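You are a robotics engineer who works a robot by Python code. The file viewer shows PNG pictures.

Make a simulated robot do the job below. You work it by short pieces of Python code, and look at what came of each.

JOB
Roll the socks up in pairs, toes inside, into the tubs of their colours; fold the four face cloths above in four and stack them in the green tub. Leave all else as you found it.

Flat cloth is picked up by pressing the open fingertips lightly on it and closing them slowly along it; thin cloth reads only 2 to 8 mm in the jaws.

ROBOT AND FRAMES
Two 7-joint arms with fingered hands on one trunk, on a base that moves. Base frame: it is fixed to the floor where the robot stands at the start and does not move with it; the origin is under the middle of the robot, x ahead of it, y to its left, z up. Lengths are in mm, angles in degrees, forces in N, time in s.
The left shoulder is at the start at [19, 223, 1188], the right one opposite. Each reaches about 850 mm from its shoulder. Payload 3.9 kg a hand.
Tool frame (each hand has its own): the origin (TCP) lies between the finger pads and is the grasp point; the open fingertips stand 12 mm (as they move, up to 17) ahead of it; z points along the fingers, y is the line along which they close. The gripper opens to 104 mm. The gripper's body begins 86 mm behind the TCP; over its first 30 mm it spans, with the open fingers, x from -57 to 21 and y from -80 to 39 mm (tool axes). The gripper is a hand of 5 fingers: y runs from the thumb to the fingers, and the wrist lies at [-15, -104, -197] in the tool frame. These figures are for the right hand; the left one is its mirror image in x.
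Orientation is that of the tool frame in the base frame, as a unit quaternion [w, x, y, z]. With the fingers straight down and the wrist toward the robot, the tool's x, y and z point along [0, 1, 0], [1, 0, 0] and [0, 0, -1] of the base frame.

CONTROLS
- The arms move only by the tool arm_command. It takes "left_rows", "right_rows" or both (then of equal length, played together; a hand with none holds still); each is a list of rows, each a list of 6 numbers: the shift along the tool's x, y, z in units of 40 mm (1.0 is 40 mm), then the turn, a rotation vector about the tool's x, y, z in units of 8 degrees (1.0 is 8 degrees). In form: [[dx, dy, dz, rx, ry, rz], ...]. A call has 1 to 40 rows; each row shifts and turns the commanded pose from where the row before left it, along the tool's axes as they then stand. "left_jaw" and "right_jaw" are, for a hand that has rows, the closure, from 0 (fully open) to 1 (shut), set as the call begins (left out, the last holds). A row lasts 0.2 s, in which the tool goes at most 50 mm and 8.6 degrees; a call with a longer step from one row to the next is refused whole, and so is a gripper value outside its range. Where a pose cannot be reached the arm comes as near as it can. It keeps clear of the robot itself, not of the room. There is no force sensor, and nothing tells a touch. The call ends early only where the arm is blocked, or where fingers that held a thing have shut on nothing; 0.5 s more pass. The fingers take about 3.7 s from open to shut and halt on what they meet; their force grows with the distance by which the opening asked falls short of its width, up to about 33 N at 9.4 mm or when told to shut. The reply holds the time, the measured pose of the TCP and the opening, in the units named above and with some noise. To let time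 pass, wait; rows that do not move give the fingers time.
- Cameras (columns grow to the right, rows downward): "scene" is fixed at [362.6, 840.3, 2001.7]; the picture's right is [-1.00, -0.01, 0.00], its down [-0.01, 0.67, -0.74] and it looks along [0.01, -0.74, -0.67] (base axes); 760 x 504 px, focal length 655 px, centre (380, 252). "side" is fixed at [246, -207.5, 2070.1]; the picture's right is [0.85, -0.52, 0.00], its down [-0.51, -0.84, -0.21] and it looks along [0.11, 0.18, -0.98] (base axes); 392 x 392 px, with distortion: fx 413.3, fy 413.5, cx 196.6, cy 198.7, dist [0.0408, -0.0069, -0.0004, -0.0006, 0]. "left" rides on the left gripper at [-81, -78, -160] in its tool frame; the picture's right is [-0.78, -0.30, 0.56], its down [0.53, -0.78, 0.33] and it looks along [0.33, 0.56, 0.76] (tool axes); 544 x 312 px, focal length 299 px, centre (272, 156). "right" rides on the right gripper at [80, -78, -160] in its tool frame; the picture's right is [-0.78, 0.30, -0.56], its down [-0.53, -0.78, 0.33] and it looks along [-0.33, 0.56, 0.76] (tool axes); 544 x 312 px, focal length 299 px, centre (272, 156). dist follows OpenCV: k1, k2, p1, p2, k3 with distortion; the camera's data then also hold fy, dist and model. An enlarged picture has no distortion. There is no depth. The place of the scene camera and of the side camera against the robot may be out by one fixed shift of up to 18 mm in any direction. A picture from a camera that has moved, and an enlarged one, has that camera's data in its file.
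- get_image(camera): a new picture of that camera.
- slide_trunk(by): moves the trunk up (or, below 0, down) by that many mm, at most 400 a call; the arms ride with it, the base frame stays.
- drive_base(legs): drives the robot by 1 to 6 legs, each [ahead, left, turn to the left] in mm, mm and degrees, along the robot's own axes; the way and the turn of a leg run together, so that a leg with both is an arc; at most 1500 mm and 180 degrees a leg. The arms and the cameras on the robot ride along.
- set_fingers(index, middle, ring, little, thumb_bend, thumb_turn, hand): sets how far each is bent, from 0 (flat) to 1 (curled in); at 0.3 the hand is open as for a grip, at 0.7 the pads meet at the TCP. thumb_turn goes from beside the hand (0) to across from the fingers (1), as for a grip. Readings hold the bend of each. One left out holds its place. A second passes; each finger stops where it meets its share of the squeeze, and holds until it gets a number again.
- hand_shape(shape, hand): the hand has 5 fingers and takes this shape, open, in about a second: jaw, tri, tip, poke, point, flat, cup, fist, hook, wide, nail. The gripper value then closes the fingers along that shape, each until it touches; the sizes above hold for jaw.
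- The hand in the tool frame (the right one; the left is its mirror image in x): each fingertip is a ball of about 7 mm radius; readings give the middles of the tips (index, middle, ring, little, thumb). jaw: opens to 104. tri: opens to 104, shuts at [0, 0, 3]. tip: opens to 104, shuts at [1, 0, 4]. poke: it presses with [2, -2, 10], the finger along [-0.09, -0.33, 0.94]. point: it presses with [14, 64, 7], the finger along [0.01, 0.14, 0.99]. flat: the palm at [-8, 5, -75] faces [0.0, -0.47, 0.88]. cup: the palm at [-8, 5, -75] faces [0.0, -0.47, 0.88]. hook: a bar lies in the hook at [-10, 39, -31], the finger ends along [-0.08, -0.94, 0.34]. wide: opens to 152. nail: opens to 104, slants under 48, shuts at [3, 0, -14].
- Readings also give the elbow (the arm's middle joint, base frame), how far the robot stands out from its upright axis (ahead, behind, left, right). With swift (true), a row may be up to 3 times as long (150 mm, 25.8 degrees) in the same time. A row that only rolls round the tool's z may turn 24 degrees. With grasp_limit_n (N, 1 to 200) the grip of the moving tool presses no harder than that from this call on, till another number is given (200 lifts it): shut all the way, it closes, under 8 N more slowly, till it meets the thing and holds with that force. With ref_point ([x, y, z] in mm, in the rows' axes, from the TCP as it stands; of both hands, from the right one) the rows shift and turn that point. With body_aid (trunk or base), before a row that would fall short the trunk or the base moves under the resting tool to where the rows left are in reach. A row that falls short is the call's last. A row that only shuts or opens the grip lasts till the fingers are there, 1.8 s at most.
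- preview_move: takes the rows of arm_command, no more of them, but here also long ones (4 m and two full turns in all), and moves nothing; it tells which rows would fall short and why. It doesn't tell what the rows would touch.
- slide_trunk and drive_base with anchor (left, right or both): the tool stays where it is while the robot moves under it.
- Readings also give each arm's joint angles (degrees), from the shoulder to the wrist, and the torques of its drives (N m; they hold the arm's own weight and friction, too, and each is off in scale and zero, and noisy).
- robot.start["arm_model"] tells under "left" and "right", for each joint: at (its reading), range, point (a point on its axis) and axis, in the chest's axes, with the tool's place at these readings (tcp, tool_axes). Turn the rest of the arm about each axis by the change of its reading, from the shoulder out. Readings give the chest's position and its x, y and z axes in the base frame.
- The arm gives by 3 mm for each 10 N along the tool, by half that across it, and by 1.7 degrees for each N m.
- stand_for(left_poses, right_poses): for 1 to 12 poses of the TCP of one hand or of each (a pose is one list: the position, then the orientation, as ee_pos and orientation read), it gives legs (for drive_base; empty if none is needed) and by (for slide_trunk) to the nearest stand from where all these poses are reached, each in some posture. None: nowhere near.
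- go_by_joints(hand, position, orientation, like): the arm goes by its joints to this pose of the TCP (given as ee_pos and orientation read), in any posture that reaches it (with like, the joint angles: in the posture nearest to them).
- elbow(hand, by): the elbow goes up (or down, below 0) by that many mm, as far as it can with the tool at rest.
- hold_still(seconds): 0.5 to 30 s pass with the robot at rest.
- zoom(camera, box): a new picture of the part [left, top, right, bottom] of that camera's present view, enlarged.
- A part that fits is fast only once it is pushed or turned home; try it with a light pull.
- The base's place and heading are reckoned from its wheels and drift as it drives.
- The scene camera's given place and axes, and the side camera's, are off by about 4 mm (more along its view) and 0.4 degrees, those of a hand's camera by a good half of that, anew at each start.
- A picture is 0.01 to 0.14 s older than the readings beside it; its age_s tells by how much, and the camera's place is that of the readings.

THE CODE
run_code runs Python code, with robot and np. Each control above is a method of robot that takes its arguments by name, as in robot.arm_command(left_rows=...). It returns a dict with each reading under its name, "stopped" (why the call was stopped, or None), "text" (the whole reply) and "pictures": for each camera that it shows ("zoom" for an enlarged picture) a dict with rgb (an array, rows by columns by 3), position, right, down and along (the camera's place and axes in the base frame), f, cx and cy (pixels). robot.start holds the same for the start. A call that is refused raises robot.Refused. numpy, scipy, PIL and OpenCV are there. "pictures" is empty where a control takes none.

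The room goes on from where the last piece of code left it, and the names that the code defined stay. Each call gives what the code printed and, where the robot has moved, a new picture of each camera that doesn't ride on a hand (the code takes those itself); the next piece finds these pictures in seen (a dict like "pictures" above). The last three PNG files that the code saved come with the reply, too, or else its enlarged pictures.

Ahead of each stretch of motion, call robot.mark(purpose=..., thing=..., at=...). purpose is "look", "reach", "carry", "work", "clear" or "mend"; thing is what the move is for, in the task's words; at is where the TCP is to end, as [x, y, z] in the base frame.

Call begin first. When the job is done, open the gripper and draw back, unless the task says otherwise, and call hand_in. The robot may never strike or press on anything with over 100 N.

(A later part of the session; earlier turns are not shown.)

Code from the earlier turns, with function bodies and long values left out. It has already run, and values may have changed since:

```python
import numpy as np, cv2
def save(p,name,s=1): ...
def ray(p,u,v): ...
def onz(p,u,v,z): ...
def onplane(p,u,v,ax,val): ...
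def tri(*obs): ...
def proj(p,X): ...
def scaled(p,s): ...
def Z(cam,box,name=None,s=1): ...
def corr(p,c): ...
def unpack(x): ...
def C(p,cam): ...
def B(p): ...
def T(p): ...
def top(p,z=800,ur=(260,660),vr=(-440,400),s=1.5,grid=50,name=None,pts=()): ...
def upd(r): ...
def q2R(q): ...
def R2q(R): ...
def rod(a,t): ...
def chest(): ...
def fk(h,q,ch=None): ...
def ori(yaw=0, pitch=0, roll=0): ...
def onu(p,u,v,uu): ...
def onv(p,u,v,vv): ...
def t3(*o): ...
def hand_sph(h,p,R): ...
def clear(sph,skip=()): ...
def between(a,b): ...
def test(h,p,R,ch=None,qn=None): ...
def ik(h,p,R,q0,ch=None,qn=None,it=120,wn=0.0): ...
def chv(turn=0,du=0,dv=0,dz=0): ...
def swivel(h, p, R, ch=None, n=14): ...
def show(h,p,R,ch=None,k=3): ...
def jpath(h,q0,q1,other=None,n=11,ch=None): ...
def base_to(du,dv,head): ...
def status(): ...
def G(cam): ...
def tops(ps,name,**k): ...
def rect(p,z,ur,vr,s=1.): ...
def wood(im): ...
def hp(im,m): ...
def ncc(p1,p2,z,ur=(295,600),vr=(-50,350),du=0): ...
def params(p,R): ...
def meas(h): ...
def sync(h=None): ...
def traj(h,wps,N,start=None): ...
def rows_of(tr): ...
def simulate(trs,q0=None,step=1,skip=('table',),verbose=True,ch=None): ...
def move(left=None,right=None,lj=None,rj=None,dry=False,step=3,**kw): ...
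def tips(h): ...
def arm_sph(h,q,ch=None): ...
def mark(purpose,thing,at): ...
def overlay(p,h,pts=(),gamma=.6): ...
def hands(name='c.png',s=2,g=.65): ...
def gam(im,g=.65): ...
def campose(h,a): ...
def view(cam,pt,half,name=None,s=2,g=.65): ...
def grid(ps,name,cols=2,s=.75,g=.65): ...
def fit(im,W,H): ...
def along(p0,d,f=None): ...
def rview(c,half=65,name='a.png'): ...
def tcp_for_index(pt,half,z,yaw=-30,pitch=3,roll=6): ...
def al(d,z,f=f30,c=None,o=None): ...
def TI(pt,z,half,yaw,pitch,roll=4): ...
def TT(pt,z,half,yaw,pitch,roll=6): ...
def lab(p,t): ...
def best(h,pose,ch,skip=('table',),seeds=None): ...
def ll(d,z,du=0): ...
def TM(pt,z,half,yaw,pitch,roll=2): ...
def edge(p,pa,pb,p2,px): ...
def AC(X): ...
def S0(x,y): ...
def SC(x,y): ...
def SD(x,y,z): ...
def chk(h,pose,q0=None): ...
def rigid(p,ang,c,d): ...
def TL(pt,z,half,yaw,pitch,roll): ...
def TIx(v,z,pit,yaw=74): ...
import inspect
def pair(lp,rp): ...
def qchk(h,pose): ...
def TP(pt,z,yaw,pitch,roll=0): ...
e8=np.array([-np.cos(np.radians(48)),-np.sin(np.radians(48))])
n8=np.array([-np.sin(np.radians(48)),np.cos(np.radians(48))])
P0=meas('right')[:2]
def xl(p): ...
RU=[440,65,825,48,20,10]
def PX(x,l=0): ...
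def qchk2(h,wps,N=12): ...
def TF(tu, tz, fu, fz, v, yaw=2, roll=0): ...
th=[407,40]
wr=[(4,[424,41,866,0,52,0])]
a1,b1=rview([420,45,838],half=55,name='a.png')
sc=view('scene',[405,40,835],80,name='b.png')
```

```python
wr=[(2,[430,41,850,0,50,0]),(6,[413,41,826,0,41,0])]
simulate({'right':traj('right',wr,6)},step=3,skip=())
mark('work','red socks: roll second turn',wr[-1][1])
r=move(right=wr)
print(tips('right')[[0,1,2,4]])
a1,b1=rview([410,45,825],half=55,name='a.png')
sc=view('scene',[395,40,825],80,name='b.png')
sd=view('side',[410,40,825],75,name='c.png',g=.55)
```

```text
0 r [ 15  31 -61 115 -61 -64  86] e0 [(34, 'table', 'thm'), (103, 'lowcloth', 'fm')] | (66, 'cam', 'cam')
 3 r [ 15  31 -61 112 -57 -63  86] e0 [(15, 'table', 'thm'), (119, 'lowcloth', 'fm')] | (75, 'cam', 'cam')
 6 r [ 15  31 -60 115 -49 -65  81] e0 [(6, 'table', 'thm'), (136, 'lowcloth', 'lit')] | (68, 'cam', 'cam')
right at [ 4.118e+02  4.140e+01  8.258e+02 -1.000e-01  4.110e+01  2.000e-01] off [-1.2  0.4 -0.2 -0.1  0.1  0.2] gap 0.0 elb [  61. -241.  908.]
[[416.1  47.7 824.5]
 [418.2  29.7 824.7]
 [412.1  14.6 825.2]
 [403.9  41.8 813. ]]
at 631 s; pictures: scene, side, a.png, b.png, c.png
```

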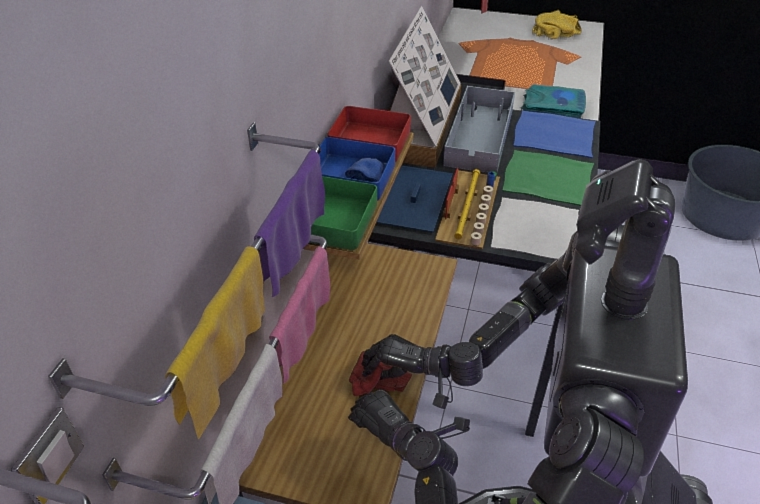

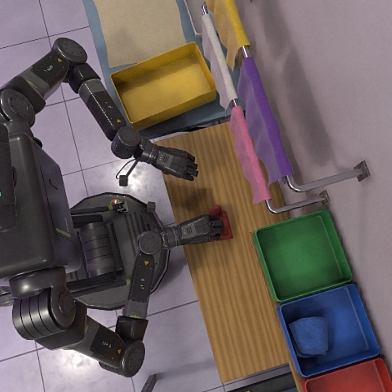

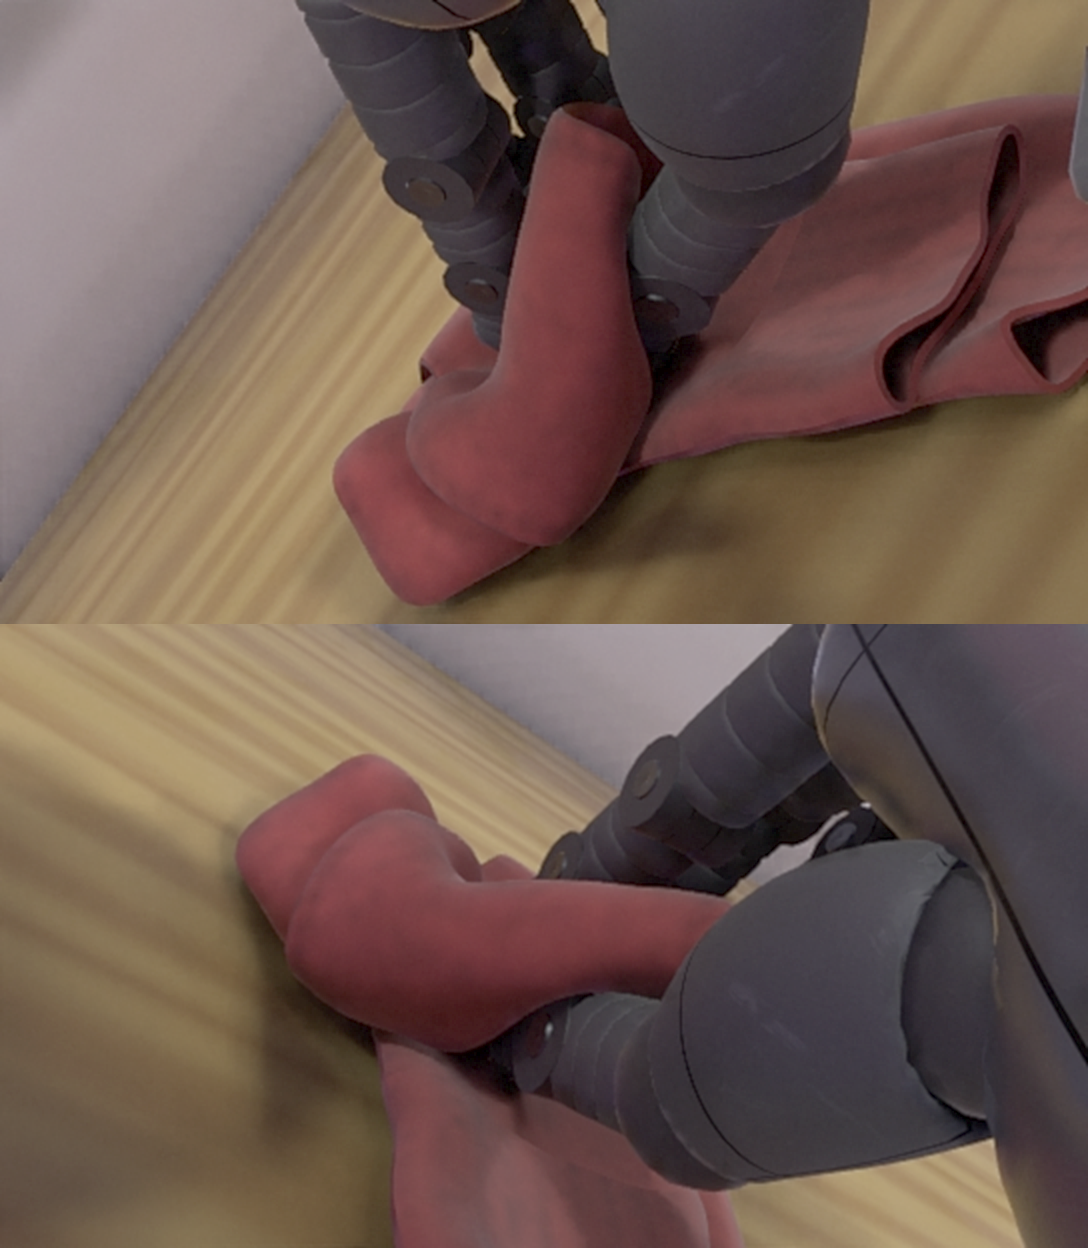

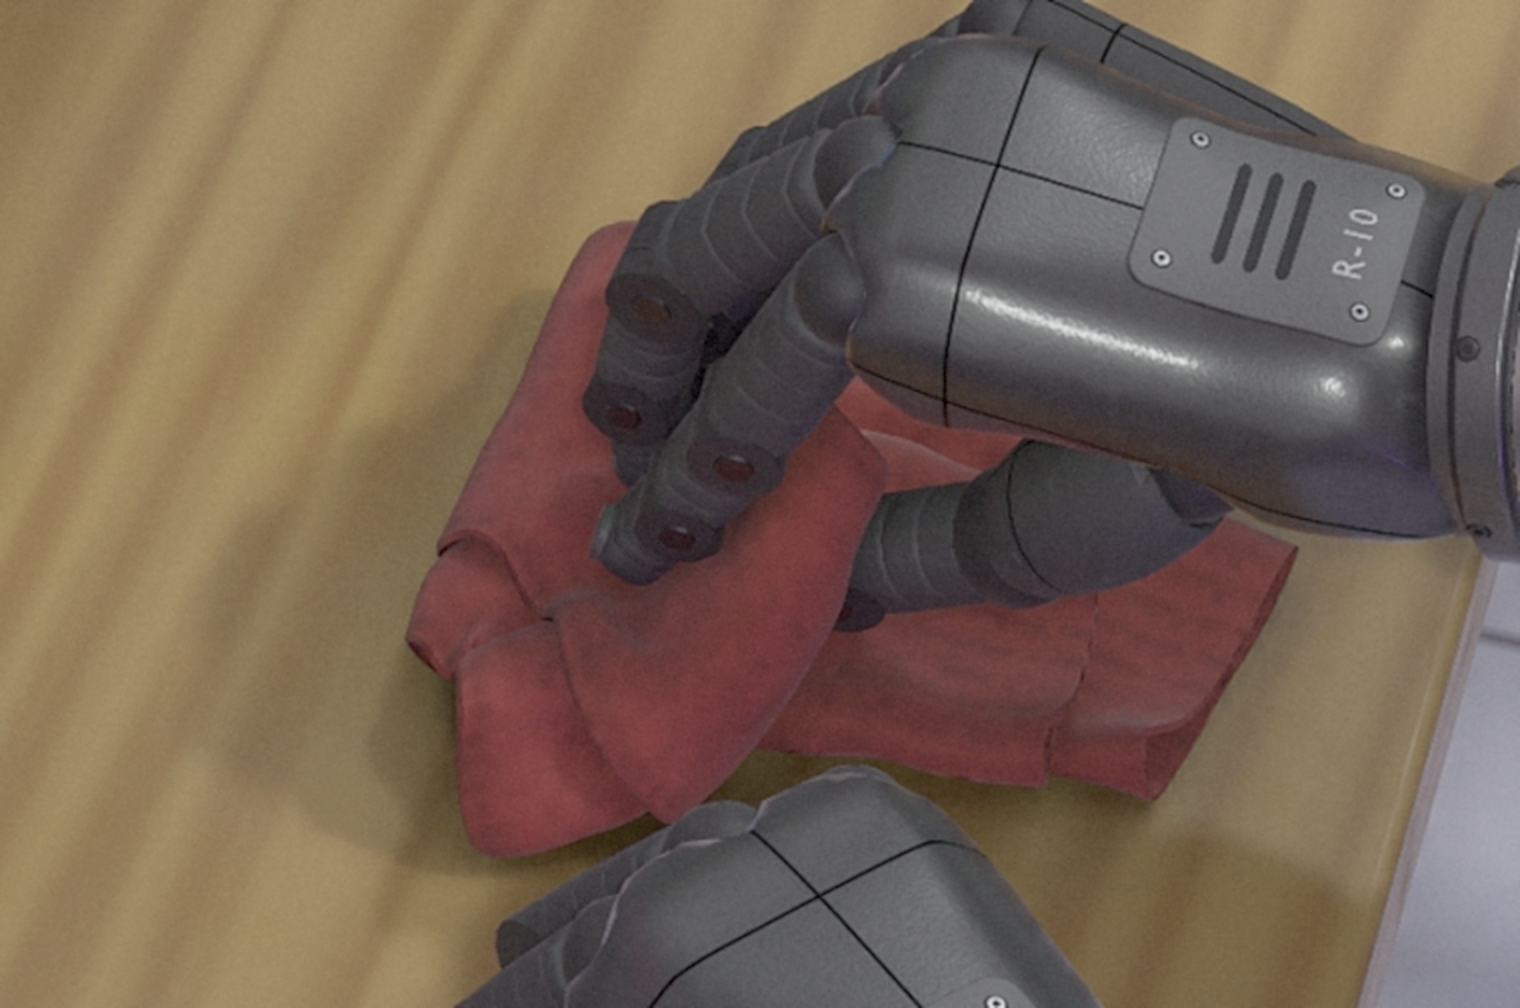

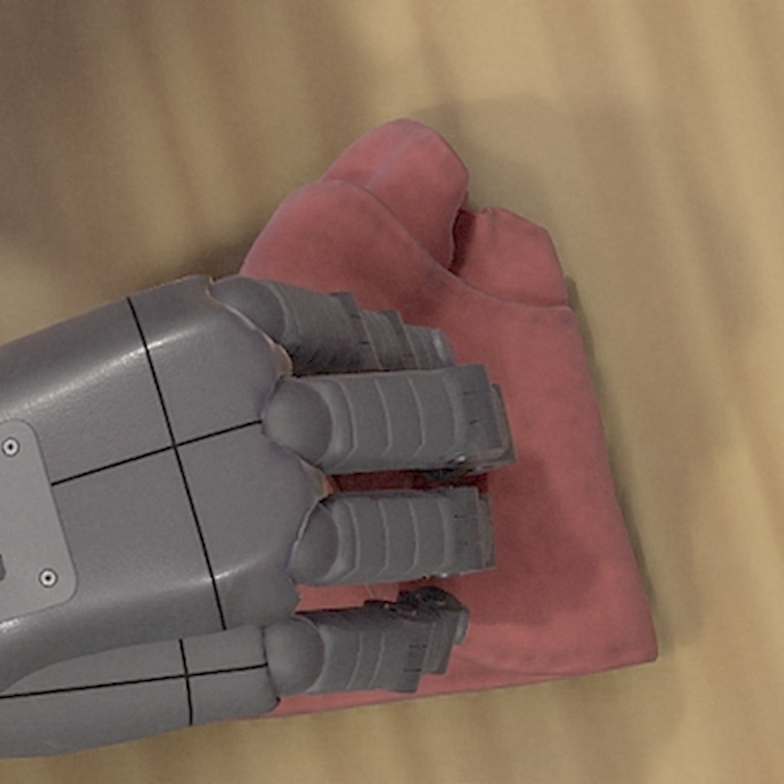

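```python
for nm,p in dict(Bnear=(1045,785),Afar=(1297,548),Anear=(1155,797),foldA_near=(440,550),fold_far=(590,235),Bend=(495,855)).items(): print(nm,T(onz(sc,*p,806)).round())
for nm,p in dict(Bfar=(1012,128),Bnear=(900,405),Anear=(1050,388)).items(): print(nm,T(onz(a1,*p,805)).round())
COM=[('kn',[10,20,-70,18]),('kn',[-15,20,-70,18]),('kn',[-42,18,-72,18]),('palm',[3,-20,-105,24]),('palm',[-36,-20,-105,24]),('heel',[-15,-45,-130,36]),('flange',[-15,-70,-154,38]),('wrist',[-15,-104,-197,44]),('cam',[86,-88,-172,23]),('brk',[45,-80,-165,13])]
SH={'poke':COM+[('tip',[1,7,5,8]),('dip',[3,15,-15,9]),('pip',[6,30,-38,10]),('pip',[-12,30,-36,10]),('pip',[-30,27,-38,10]),('pip',[-45,22,-45,10]),('tt',[13,1,-38,8]),('thm',[8,-22,-33,10]),('thb',[5,-38,-70,19])],
    'shut':COM+[('tip',[6,8,4,8]),('dip',[6,26,-12,9]),('pip',[6,38,-36,10]),('pip',[-12,42,-36,10]),('pip',[-30,38,-38,10]),('tt',[0,-8,3,8]),('thm',[0,-22,-18,10]),('thm',[1,-32,-42,12]),('thb',[3,-40,-72,20])]}
def hs(h,pose,shape):
    a=np.array([s for n,s in SH[shape]],float);R=T(ori(*pose[3:]).T).T
    return np.array(pose[:3])+(a[:,:3]*([-1,1,1] if h=='left' else 1))@R.T,a[:,3],[n for n,s in SH[shape]]
for rp in ([412,41,826,0,12,10],[412,41,826,0,20,10]):
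  for pin_ in ((335,45),(352,45)):
    for ly,lpit,lr in ((-75,36,5),(-90,36,0),(-90,40,5),(-105,40,5)):
      lp=TP(pin_,810,ly,lpit,lr);q,s=qchk2('left',[(10,lp)],10)
      print(rp[4],pin_,ly,lpit,lr,clear(s,('table',))[:1],between(hs('left',lp,'poke'),hs('right',rp,'shut')),between(hs('left',lp,'poke'),hs('right',[440,45,826,28,15,3],'shut')))
```

```text
Bnear [343.  66. 806.]
Afar [315.  10. 806.]
Anear [326.  63. 806.]
foldA_near [449.  48. 806.]
fold_far [444. -21. 806.]
Bend [423. 102. 806.]
Bfar [358.  -2. 805.]
Bnear [350.  56. 805.]
Anear [329.  56. 805.]
12 (335, 45) -75 36 5 [(7, 'tray', 'fore')] (9, 'pip', 'thm') (31, 'pip', 'thb')
12 (335, 45) -90 36 0 [(37, 'tray', 'fore')] (-1, 'pip', 'thm') (22, 'pip', 'thm')
12 (335, 45) -90 40 5 [(10, 'tray', 'fore')] (4, 'pip', 'thm') (27, 'pip', 'thb')
12 (335, 45) -105 40 5 [(32, 'tray', 'fore')] (-4, 'pip', 'thm') (17, 'pip', 'thb')
12 (352, 45) -75 36 5 [(10, 'tray', 'fore')] (1, 'pip', 'thm') (24, 'pip', 'thb')
12 (352, 45) -90 36 0 [(40, 'tray', 'fore')] (-4, 'pip', 'thm') (14, 'pip', 'thm')
12 (352, 45) -90 40 5 [(13, 'tray', 'fore')] (1, 'pip', 'thm') (20, 'pip', 'thm')
12 (352, 45) -105 40 5 [(35, 'tray', 'fore')] (-3, 'pip', 'thm') (11, 'pip', 'thm')
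20 (335, 45) -75 36 5 [(7, 'tray', 'fore')] (2, 'pip', 'thb') (31, 'pip', 'thb')
20 (335, 45) -90 36 0 [(37, 'tray', 'fore')] (-2, 'pip', 'thm') (22, 'pip', 'thm')
20 (335, 45) -90 40 5 [(10, 'tray', 'fore')] (3, 'pip', 'thb') (27, 'pip', 'thb')
20 (335, 45) -105 40 5 [(32, 'tray', 'fore')] (-5, 'pip', 'thm') (17, 'pip', 'thb')
20 (352, 45) -75 36 5 [(10, 'tray', 'fore')] (-1, 'pip', 'thm') (24, 'pip', 'thb')
20 (352, 45) -90 36 0 [(40, 'tray', 'fore')] (-6, 'pip', 'thm') (14, 'pip', 'thm')
20 (352, 45) -90 40 5 [(13, 'tray', 'fore')] (-1, 'pip', 'thm') (20, 'pip', 'thm')
20 (352, 45) -105 40 5 [(35, 'tray', 'fore')] (-4, 'pip', 'thm') (11, 'pip', 'thm')
at 631 s; pictures: none, as the robot has not moved
```

```python
print('ref',between(hs('left',TP(P0+58*e8+13*n8,810,-42,42,8),'poke'),hs('right',RU,'shut')),between(hs('left',TP(P0+58*e8+13*n8,810,-42,42,8),'poke'),hs('right',PX(-38)+[821,48,31,3],'shut')))
P1=np.array([432.,62.])
for rp in ([432,62,822,45,8,14],[432,62,822,45,15,14],[432,62,822,45,8,18]):
  q,s=qchk2('right',[(10,rp)],10);print(rp,q.round().astype(int),clear(s,('table',))[:2])
  e5=-np.array([np.cos(np.radians(45)),np.sin(np.radians(45))]);n5=np.array([-np.sin(np.radians(45)),np.cos(np.radians(45))])
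  for x,l in ((56,6),(76,6)):
    for ly,lpit,lr in ((-42,42,8),(-42,42,0)):
      lp=TP(P1+x*e5+l*n5,810,ly,lpit,lr);q,s=qchk2('left',[(10,lp)],10)
      print('   ',x,l,ly,lpit,lr,clear(s,('table',))[:2],between(hs('left',lp,'poke'),hs('right',rp,'shut')),between(hs('left',lp,'poke'),hs('right',list(P1-30*e5)+[826,68,12,0],'shut')))
q,s=qchk2('right',[(10,[432,62,822,45,8,14]),(16,list(P1-30*e5)+[820,68,8,0])],16);print(q.round().astype(int),clear(s,('table',))[:3])
```

```text
ref (10, 'pip', 'thm') (1, 'pip', 'thb')
[432, 62, 822, 45, 8, 14] [  77   44 -105   98   78  -20   15] [(58, 'shelf', 'wrist'), (68, 'bracket', 'wrist')]
    56 6 -42 42 8 [(35, 'ltable', 'fore'), (54, 'tray', 'fore')] (7, 'pip', 'thm') (23, 'pip', 'thb')
    56 6 -42 42 0 [(31, 'ltable', 'fore'), (42, 'tray', 'fore')] (5, 'pip', 'thm') (19, 'pip', 'thm')
    76 6 -42 42 8 [(41, 'ltable', 'fore'), (64, 'tray', 'fore')] (14, 'pip', 'thm') (30, 'pip', 'thb')
    76 6 -42 42 0 [(34, 'ltable', 'fore'), (51, 'tray', 'fore')] (10, 'pip', 'thm') (27, 'pip', 'thb')
[432, 62, 822, 45, 15, 14] [  83   44 -118   99   54   -4   41] [(80, 'shelf', 'wrist'), (89, 'lowcloth', 'heel')]
    56 6 -42 42 8 [(35, 'ltable', 'fore'), (54, 'tray', 'fore')] (6, 'pip', 'thm') (23, 'pip', 'thb')
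    56 6 -42 42 0 [(31, 'ltable', 'fore'), (42, 'tray', 'fore')] (4, 'pip', 'thm') (19, 'pip', 'thm')
    76 6 -42 42 8 [(41, 'ltable', 'fore'), (64, 'tray', 'fore')] (11, 'pip', 'thb') (30, 'pip', 'thb')
    76 6 -42 42 0 [(34, 'ltable', 'fore'), (51, 'tray', 'fore')] (9, 'pip', 'thm') (27, 'pip', 'thb')
[432, 62, 822, 45, 8, 18] [  83   42 -114   95  102  -14   -2] [(56, 'shelf', 'wrist'), (64, 'bracket', 'wrist')]
    56 6 -42 42 8 [(35, 'ltable', 'fore'), (54, 'tray', 'fore')] (10, 'pip', 'thm') (23, 'pip', 'thb')
    56 6 -42 42 0 [(31, 'ltable', 'fore'), (42, 'tray', 'fore')] (8, 'pip', 'thm') (19, 'pip', 'thm')
    76 6 -42 42 8 [(41, 'ltable', 'fore'), (64, 'tray', 'fore')] (17, 'pip', 'thm') (30, 'pip', 'thb')
    76 6 -42 42 0 [(34, 'ltable', 'fore'), (51, 'tray', 'fore')] (13, 'pip', 'thm') (27, 'pip', 'thb')
[ 72  38 -95  90  91 -30 -24] [(35, 'shelf', 'wrist'), (44, 'lowcloth', 'flange'), (46, 'bracket', 'wrist')]
at 631 s; pictures: none, as the robot has not moved
```

```python
e3=-np.array([np.cos(np.radians(43)),np.sin(np.radians(43))]);n3=np.array([-np.sin(np.radians(43)),np.cos(np.radians(43))])
def P3(x,l=0): return list(P1+x*e3+l*n3)
RU=[432,62,822,43,6,8]
wr=[(3,[415,44,824,6,28,2]),(10,RU)]
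LH=TP(P3(76,22),835,-42,42,8)
wl=[(4,[350,165,875,-42,36,9]),(9,TP(P3(70,62),858,-42,41,8)),(13,LH)]
trs={'left':traj('left',wl,13),'right':traj('right',wr,13)};simulate(trs,step=2)
print([between(hs('left',a,'poke'),hs('right',b,'shut'))[0] for a,b in zip(trs['left'],trs['right'])])
print(max(np.linalg.norm(np.array(rows_of(trs['right']))[:,3:],axis=1))*8)
```

```text
0 l [ 33  47 -70 128 -13 -44  56] e0 [(50, 'tray', 'fore'), (106, 'lowcloth', 'lit')] | r [ 15  31 -61 115 -49 -65  81] e0 [(136, 'lowcloth', 'lit'), (162, 'rtable', 'elb')] | (68, 'cam', 'cam')
 2 l [ 30  47 -69 129 -17 -44  57] e0 [(52, 'tray', 'fore'), (105, 'ltable', 'fore')] | r [ 18  34 -59 118 -33 -64  74] e0 [(133, 'lowcloth', 'lit'), (155, 'rtable', 'elb')] | (68, 'palm', 'cam')
 4 l [ 27  44 -69 130 -23 -45  58] e0 [(55, 'tray', 'fore'), (98, 'ltable', 'fore')] | r [ 25  38 -59 119 -12 -60  66] e0 [(129, 'lowcloth', 'kn'), (149, 'rtable', 'elb')] | (55, 'kn', 'cam')
 6 l [ 24  38 -70 128 -29 -46  58] e0 [(57, 'tray', 'fore'), (82, 'ltable', 'elb')] | r [ 37  43 -64 115  15 -49  52] e0 [(117, 'lowcloth', 'palm'), (131, 'shelf', 'flange')] | (43, 'kn', 'cam')
 8 l [ 22  29 -72 123 -35 -47  58] e0 [(63, 'tray', 'fore'), (64, 'ltable', 'elb')] | r [ 51  44 -73 107  43 -42  32] e0 [(82, 'shelf', 'wrist'), (88, 'lowcloth', 'heel')] | (35, 'kn', 'cam')
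10 l [ 21  24 -73 117 -38 -46  59] e0 [(56, 'ltable', 'elb'), (67, 'tray', 'fore')] | r [ 56  43 -77 102  57 -40  19] e0 [(60, 'shelf', 'wrist'), (74, 'lowcloth', 'heel')] | (31, 'fm', 'thb')
12 l [ 22  20 -72 111 -40 -43  61] e0 [(48, 'ltable', 'fore'), (61, 'tray', 'fore')] | r [ 56  43 -77 102  57 -40  19] e0 [(60, 'shelf', 'wrist'), (74, 'lowcloth', 'heel')] | (7, 'fm', 'thb')
13 l [ 22  20 -72 110 -41 -43  62] e0 [(46, 'ltable', 'fore'), (60, 'tray', 'fore')] | r [ 56  43 -77 102  57 -40  19] e0 [(60, 'shelf', 'wrist'), (74, 'lowcloth', 'heel')] | (2, 'fm', 'thb')
[68, 68, 68, 60, 55, 50, 43, 36, 35, 39, 43, 31, 21, 17]
8.605660341132586
at 631 s; pictures: none, as the robot has not moved
```

```python
wr=[(3,[415,44,824,6,29,2]),(12,RU)]
wl=[(4,[350,165,875,-42,36,9]),(10,TP(P3(70,62),858,-42,41,8)),(14,LH)]
mark('work','red socks: pin the leg to tighten the roll',LH)
r=move(left=wl,right=wr)
print(tips('right')[[0,1,2,4]],tips('left')[0])
a1,b1=rview([395,25,820],half=70,name='a.png')
sc=view('scene',[410,45,825],90,name='b.png')
sd=view('side',[410,45,825],85,name='c.png',g=.55)
```

```text
left at [355.3  32.2 833.2 -42.   41.5   8. ] off [ 0.1 -0.  -0.9 -0.  -0.5 -0. ] gap 0.0 elb [104. 454. 896.]
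right at [431.5  61.1 823.4  43.    6.2   8.2] off [-0.5 -0.9  1.4 -0.   0.2  0.2] gap 0.0 elb [ 194. -298. 1045.]
[[428.8  67.9 820.8]
 [440.8  55.  819.8]
 [449.5  41.2 819.1]
 [420.6  53.3 818.1]] [356.1  30.  831.1]
at 634 s; pictures: scene, side, a.png, b.png, c.png
```

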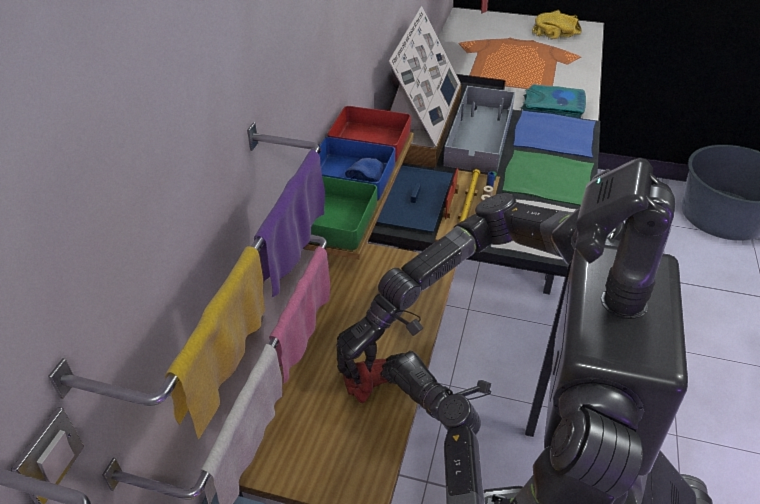

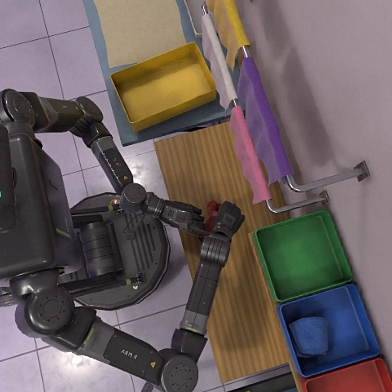

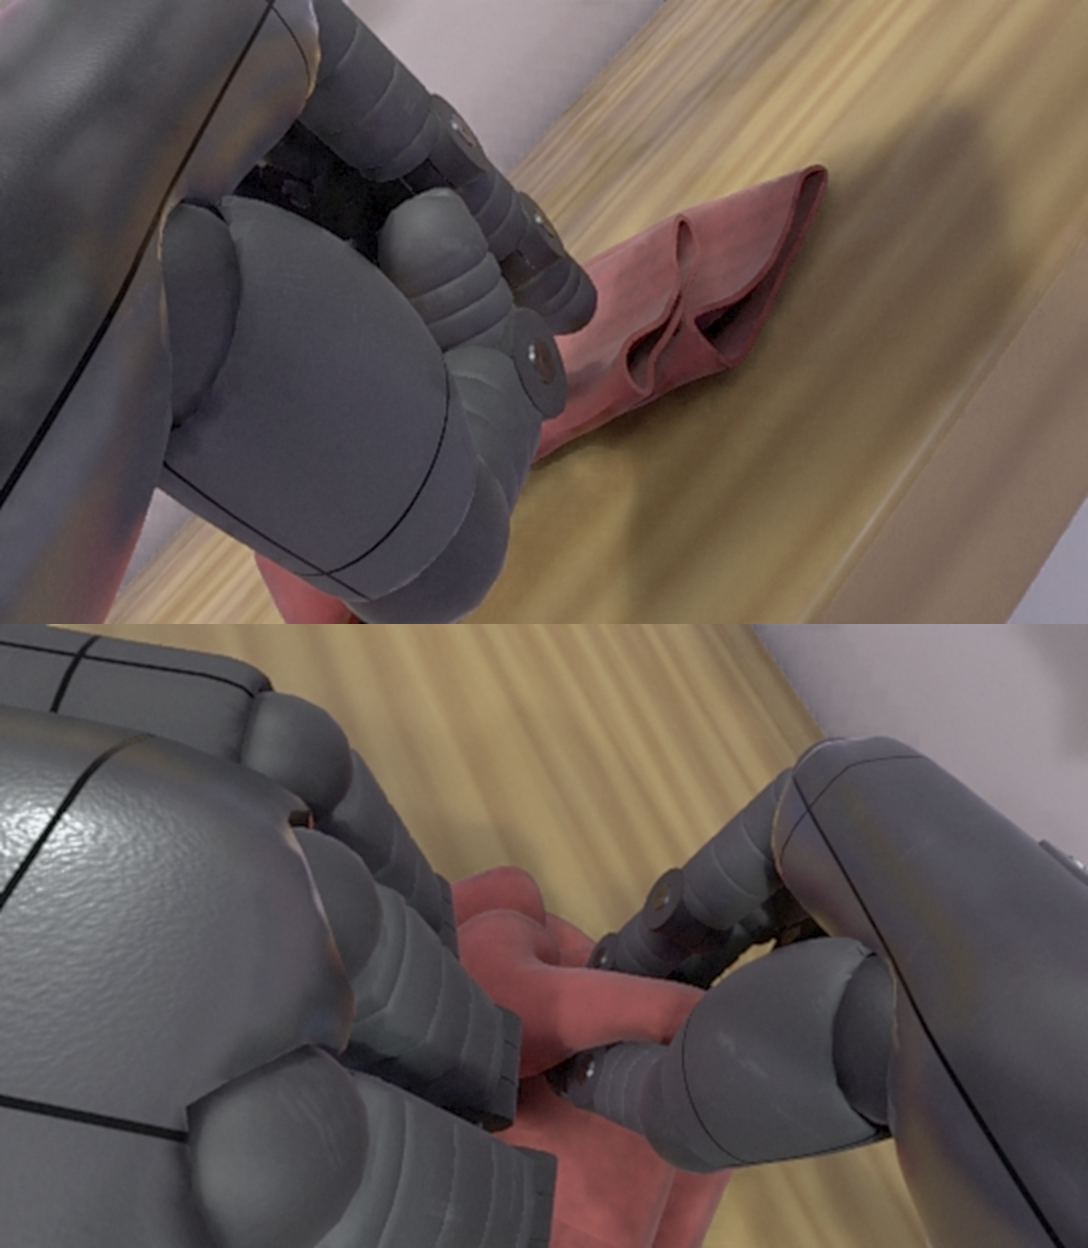

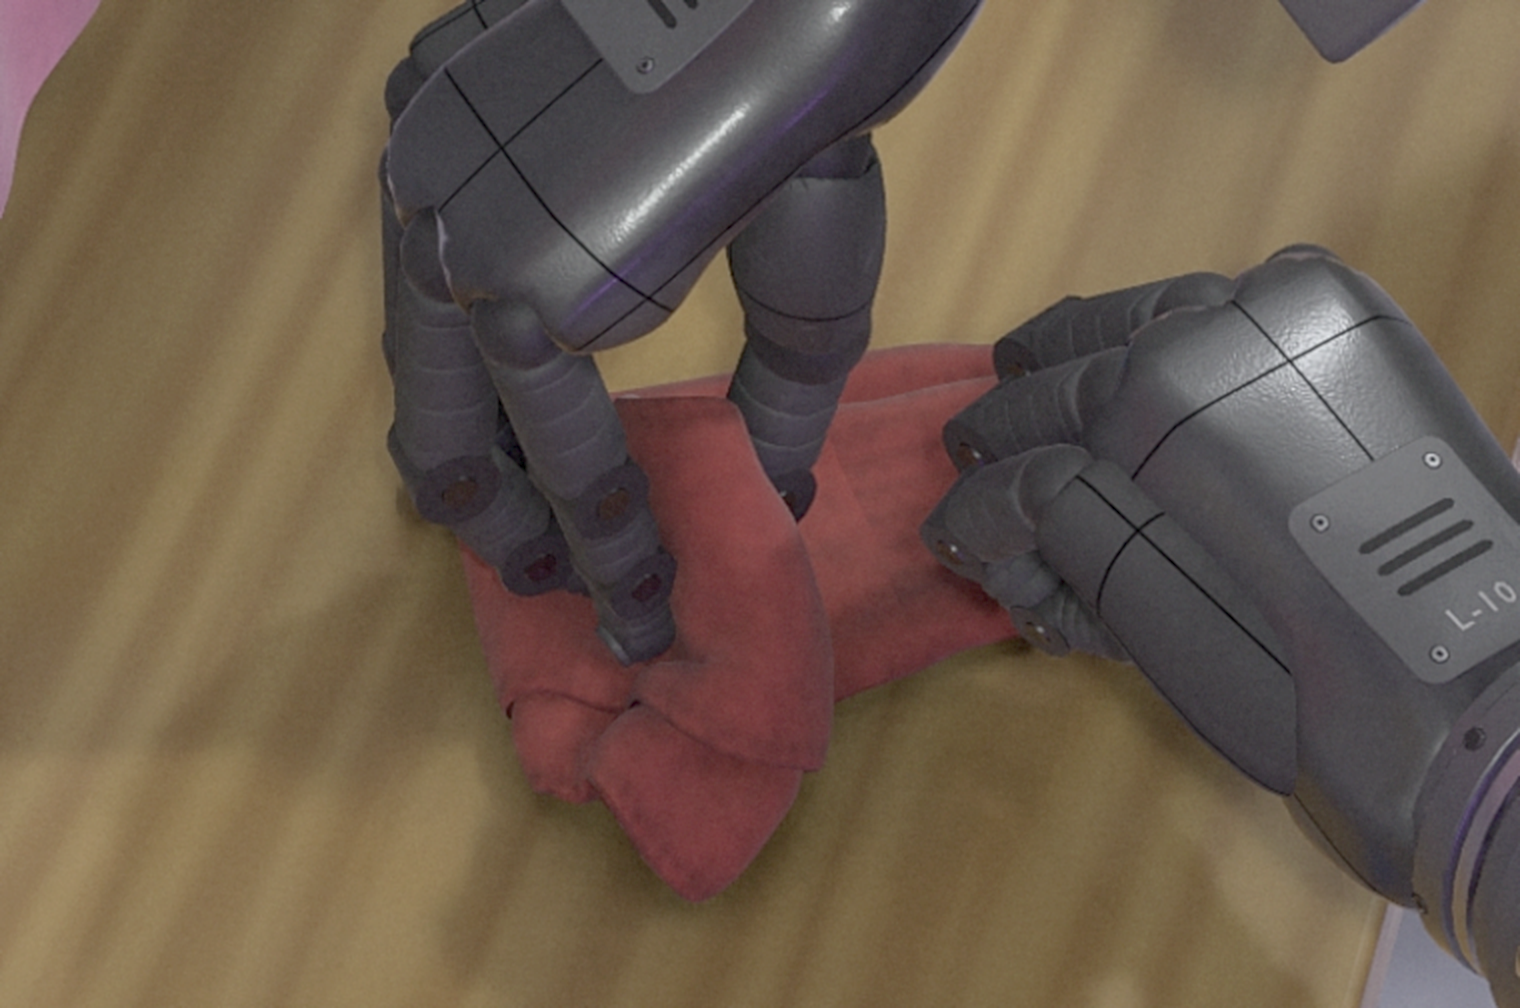

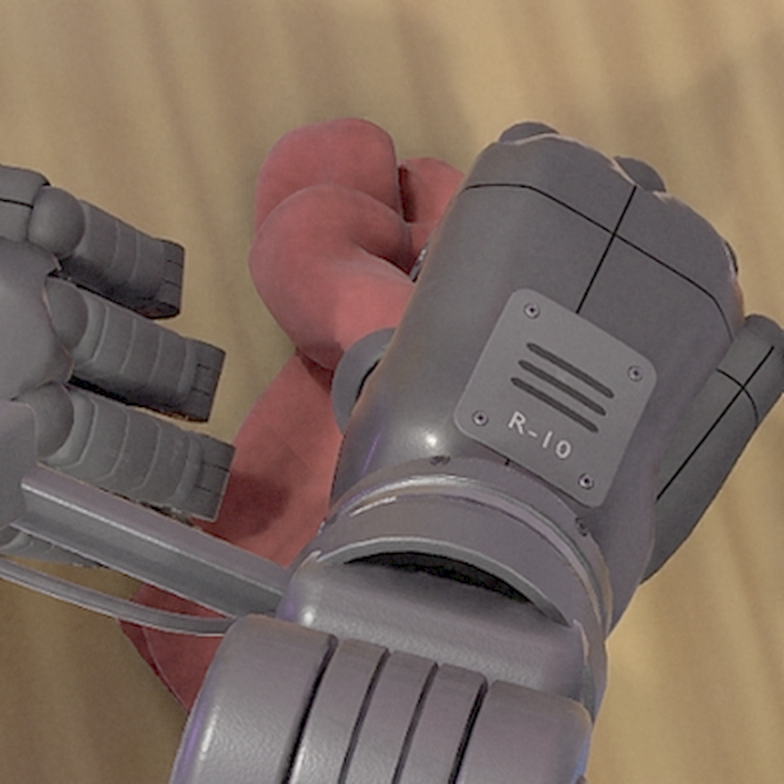

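```python
def x3(p): p=np.array(p);return np.round([(p[:2]-P1)@e3,(p[:2]-P1)@n3,p[2]])
for nm,p,z in (('Bnear',(642,396),804),('Bfar',(683,217),812),('Anear',(728,365),802),('Afar',(822,168),808),('edge',(540,462),802)): q=T(onz(a1,*p,z));print(nm,q.round(),x3(q))
for nm,p,z in (('foldA_near',(508,712),808),('fold mid',(465,560),810),('foldB near',(535,792),806),('Bend',(695,900),806),('A near nose',(820,770),812),('leg near',(840,697),803)): q=T(onz(sc,*p,z));print(nm,q.round(),x3(q))
```

```text
Bnear [363.  28. 804.] [ 73.  22. 804.]
Bfar [389. -12. 812.] [ 82. -25. 812.]
Anear [347.  15. 802.] [ 94.  24. 802.]
Afar [356. -30. 808.] [118. -16. 808.]
edge [387.  50. 802.] [ 41.  22. 802.]
foldA_near [446.  88. 808.] [-28.   9. 808.]
fold mid [463.  60. 810.] [-21. -23. 810.]
foldB near [437. 102. 806.] [-31.  26. 806.]
Bend [403. 116. 806.] [-15.  59. 806.]
A near nose [388.  88. 812.] [ 14.  49. 812.]
leg near [391.  66. 803.] [ 27.  31. 803.]
at 634 s; pictures: none, as the robot has not moved
```

```python
LP=TP(P3(70,10),810,-42,42,8)
wl=[(4,LP)]
RT=P3(-15,-3)
wr=[(3,[432,62,824,43,6,8]),(5,P3(-2)+[828,48,7,6]),(9,RT+[828,64,7,0]),(11,RT+[821,64,5,0])]
trs={'left':traj('left',wl,11),'right':traj('right',wr,11)};simulate(trs,step=4)
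print([between(hs('left',a,'poke'),hs('right',b,'shut'))[0] for a,b in zip(trs['left'],trs['right'])])
mark('work','red socks: tighten the roll',wr[-1][1])
r=move(left=wl,right=wr)
print(tips('right')[[0,1,2,4]],tips('left')[0])
a1,b1=rview([420,55,825],half=70,name='a.png')
sc=view('scene',[420,55,825],85,name='b.png')
sd=view('side',[420,55,825],85,name='c.png',g=.55)
```

```text
Traceback (most recent call last):
  File "code375", line 5, in <module>
    trs={'left':traj('left',wl,11),'right':traj('right',wr,11)};simulate(trs,step=4)
                                                                ~~~~~~~~^^^^^^^^^^^^
  File "code23", line 31, in simulate
    a=trs[h][i];q[h],e=ik(h,B(a[:3]),ori(*a[3:]),q[h],ch,it=40)
                            ~^^^^^^^
  File "code7", line 9, in B
    def B(p): return np.array(p,float)@RT.T
                                       ^^^^
AttributeError: 'list' object has no attribute 'T'
at 634 s; pictures: none, as the robot has not moved
```

```python
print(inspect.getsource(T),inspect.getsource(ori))
_a=np.radians(15.3);RT=np.array([[np.cos(_a),np.sin(_a),0],[-np.sin(_a),np.cos(_a),0],[0,0,1]])
print(meas('right').round(1),meas('left').round(1))
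import re
fn=[v for v in globals().values() if inspect.isfunction(v)]
names=set()
for f in fn: names|=set(f.__code__.co_names)
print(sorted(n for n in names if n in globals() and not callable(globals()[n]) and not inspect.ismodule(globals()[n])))
```

```text
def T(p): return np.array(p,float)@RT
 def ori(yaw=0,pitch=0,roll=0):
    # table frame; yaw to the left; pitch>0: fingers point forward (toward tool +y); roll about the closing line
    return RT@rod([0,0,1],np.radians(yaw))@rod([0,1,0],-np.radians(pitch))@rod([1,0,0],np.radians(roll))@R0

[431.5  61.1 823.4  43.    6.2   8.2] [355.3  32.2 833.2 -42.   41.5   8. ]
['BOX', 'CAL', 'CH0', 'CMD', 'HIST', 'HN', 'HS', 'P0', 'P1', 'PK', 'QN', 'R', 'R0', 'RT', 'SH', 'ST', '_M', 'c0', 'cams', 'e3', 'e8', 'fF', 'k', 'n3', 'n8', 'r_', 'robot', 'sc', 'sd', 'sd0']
at 634 s; pictures: none, as the robot has not moved
```

```python
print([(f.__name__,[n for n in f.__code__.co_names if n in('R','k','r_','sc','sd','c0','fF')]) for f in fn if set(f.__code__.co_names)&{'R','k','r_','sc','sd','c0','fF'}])
LP=TP(P3(70,10),810,-42,42,8)
wl=[(4,LP)]
rt_=P3(-15,-3)
wr=[(3,[432,62,824,43,6,8]),(5,P3(-2)+[828,48,7,6]),(9,rt_+[828,64,7,0]),(11,rt_+[821,64,5,0])]
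trs={'left':traj('left',wl,11),'right':traj('right',wr,11)};simulate(trs,step=4)
print([between(hs('left',a,'poke'),hs('right',b,'shut'))[0] for a,b in zip(trs['left'],trs['right'])])
```

```text
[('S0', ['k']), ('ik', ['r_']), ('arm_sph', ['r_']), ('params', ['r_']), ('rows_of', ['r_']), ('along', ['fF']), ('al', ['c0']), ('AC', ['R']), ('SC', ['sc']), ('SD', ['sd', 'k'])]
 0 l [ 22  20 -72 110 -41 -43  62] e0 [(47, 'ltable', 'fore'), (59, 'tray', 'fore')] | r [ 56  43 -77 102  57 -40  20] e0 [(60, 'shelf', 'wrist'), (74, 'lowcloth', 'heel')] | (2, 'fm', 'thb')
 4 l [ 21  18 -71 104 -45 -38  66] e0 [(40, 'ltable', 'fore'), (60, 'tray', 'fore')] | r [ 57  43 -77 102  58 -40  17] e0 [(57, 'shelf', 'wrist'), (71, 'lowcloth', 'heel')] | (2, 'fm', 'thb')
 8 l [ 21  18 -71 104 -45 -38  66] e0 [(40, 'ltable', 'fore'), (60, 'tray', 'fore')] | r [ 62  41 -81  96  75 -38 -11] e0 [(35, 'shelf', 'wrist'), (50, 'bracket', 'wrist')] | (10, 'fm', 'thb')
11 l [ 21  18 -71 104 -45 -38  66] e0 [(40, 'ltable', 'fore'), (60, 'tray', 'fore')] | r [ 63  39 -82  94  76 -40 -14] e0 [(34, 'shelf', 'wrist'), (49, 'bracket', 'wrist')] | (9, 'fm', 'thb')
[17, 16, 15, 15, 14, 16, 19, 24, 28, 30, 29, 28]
at 634 s; pictures: none, as the robot has not moved
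```

```python
mark('work','red socks: tighten the roll',wr[-1][1])
r=move(left=wl,right=wr)
print(tips('right')[[0,1,2,4]],tips('left')[0])
a1,b1=rview([420,55,825],half=70,name='a.png')
sc=view('scene',[420,55,825],85,name='b.png')
sd=view('side',[420,55,825],85,name='c.png',g=.55)
```

```text
left at [367.7  27.9 811.1 -41.9  42.2   7.8] off [-0.1  0.4  2.   0.1  0.2 -0.2] gap 0.0 elb [ 99. 444. 891.]
right at [ 4.439e+02  6.970e+01  8.224e+02  6.420e+01  5.300e+00 -2.000e-01] off [-1.1 -0.3  1.4  0.2  0.3 -0.2] gap 0.0 elb [ 221. -281. 1064.]
[[439.5  74.9 818.8]
 [454.8  67.6 818.4]
 [468.1  57.2 822. ]
 [437.1  58.2 817.1]] [368.8  25.3 810.1]
at 639 s; pictures: scene, side, a.png, b.png, c.png
```

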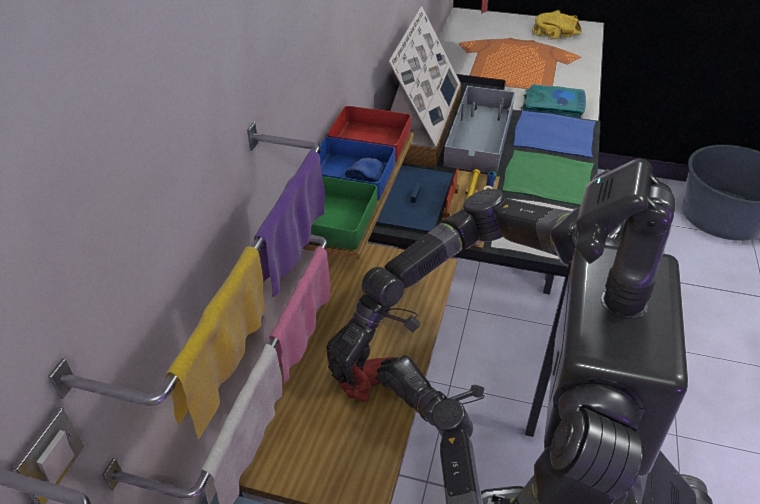

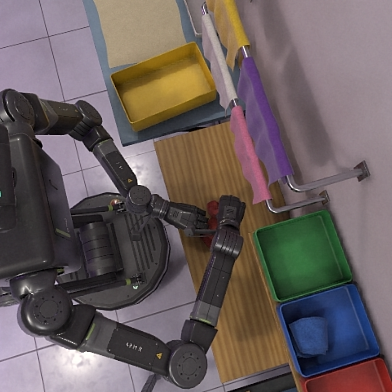

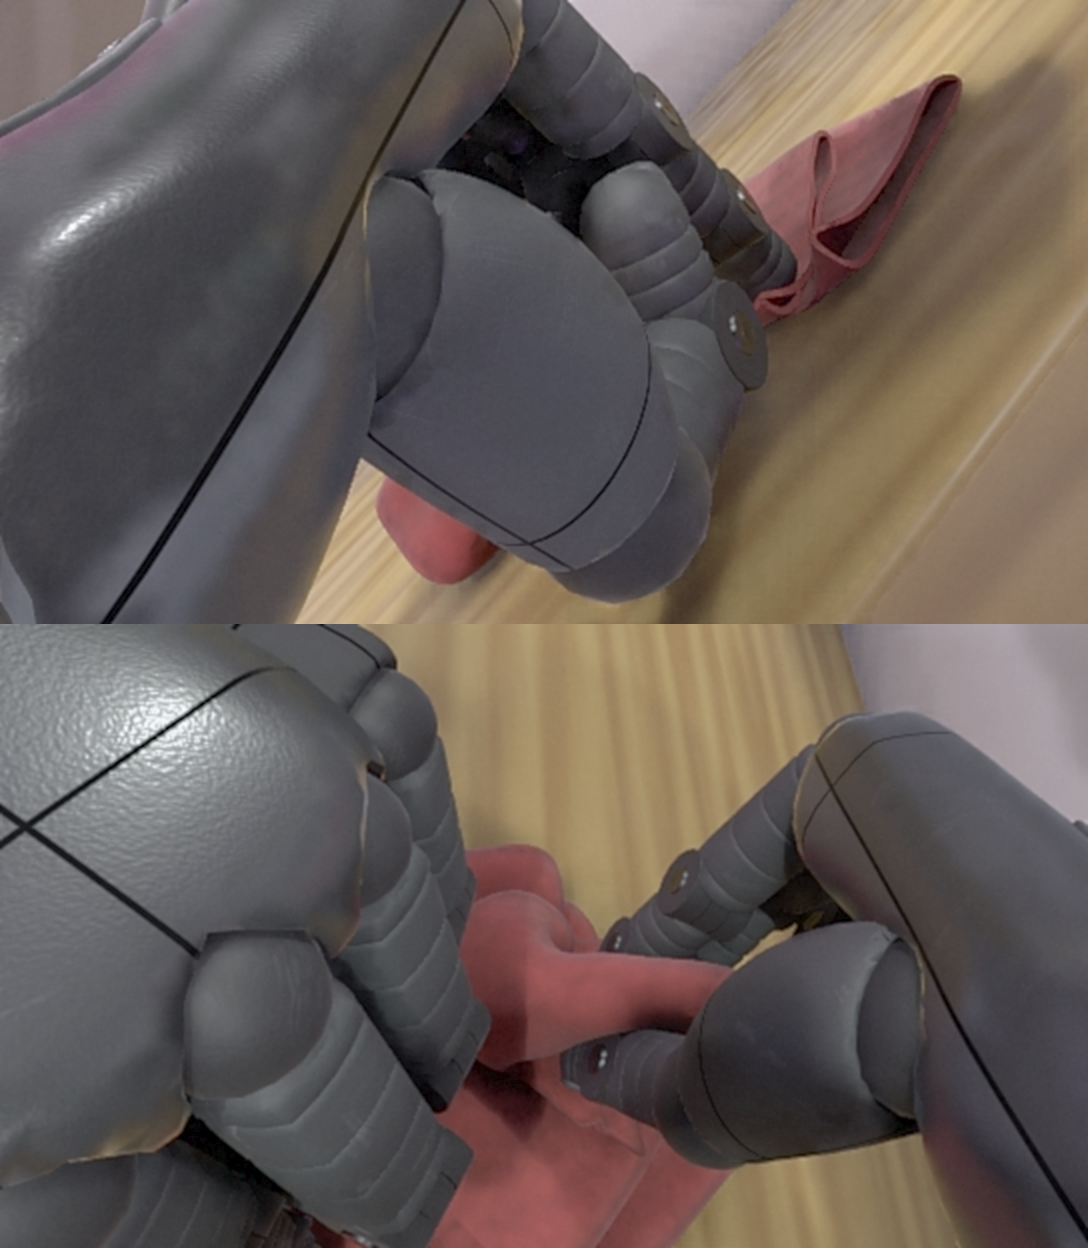

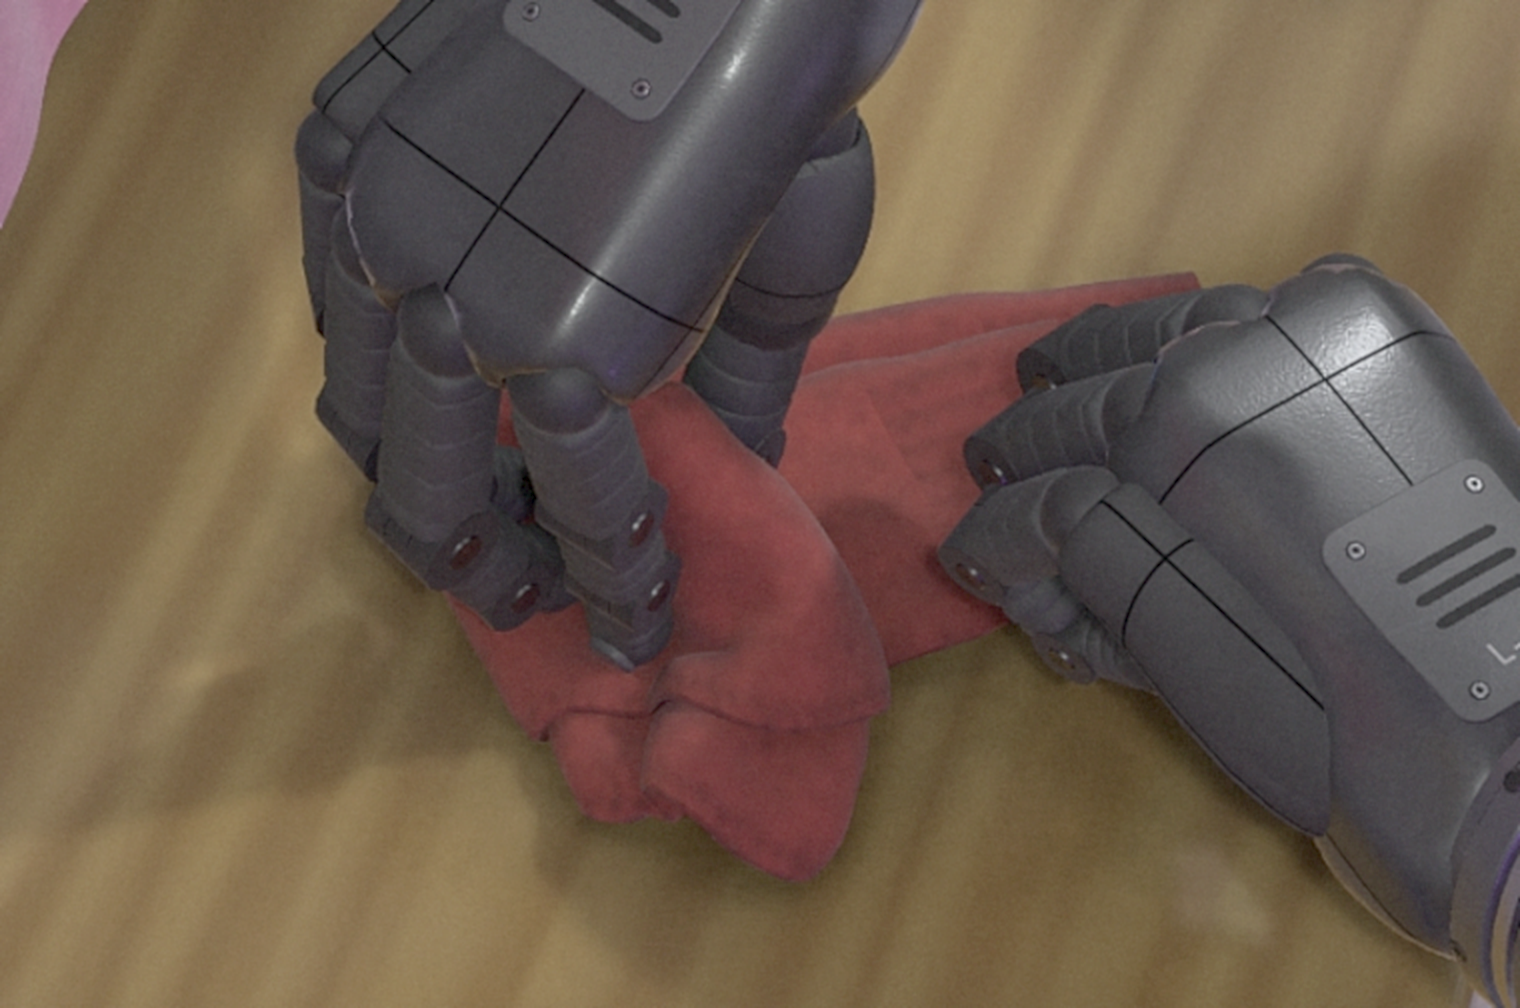

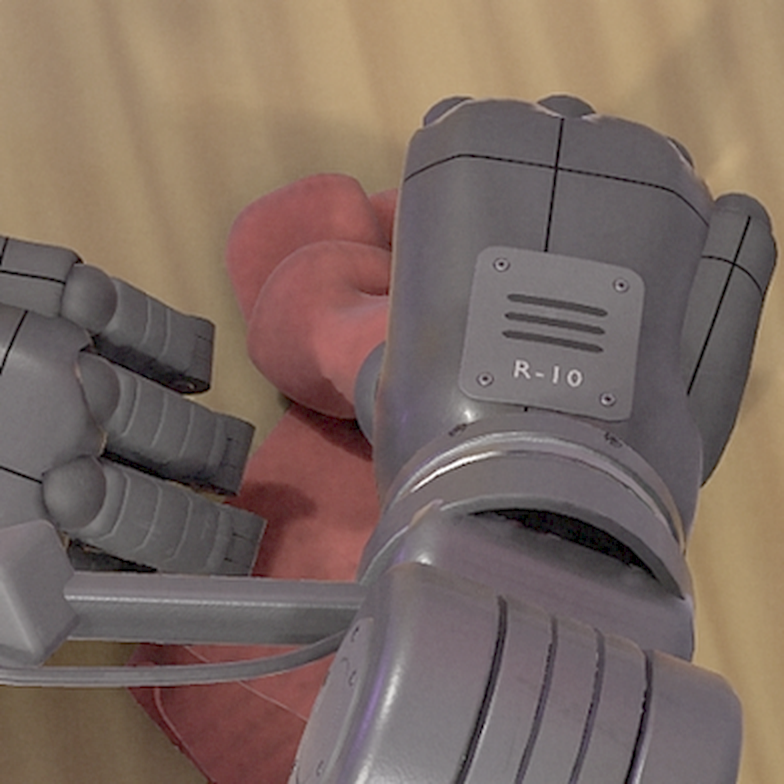

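```python
b2=view('right',[432,42,812],34,name='a.png',g=.55)
for p in ((530,1060),(560,1095),(640,1160)): q=T(onz(b1,p[0],p[1]-624,808));print(q.round(),x3(q))
print(x3(tips('right')[4]))
```

```text
[426.  56. 808.] [  9.   0. 808.]
[433.  48. 808.] [  9. -12. 808.]
[456.  31. 808.] [  4. -39. 808.]
[ -1.  -6. 817.]
at 639 s; pictures: a.png
```

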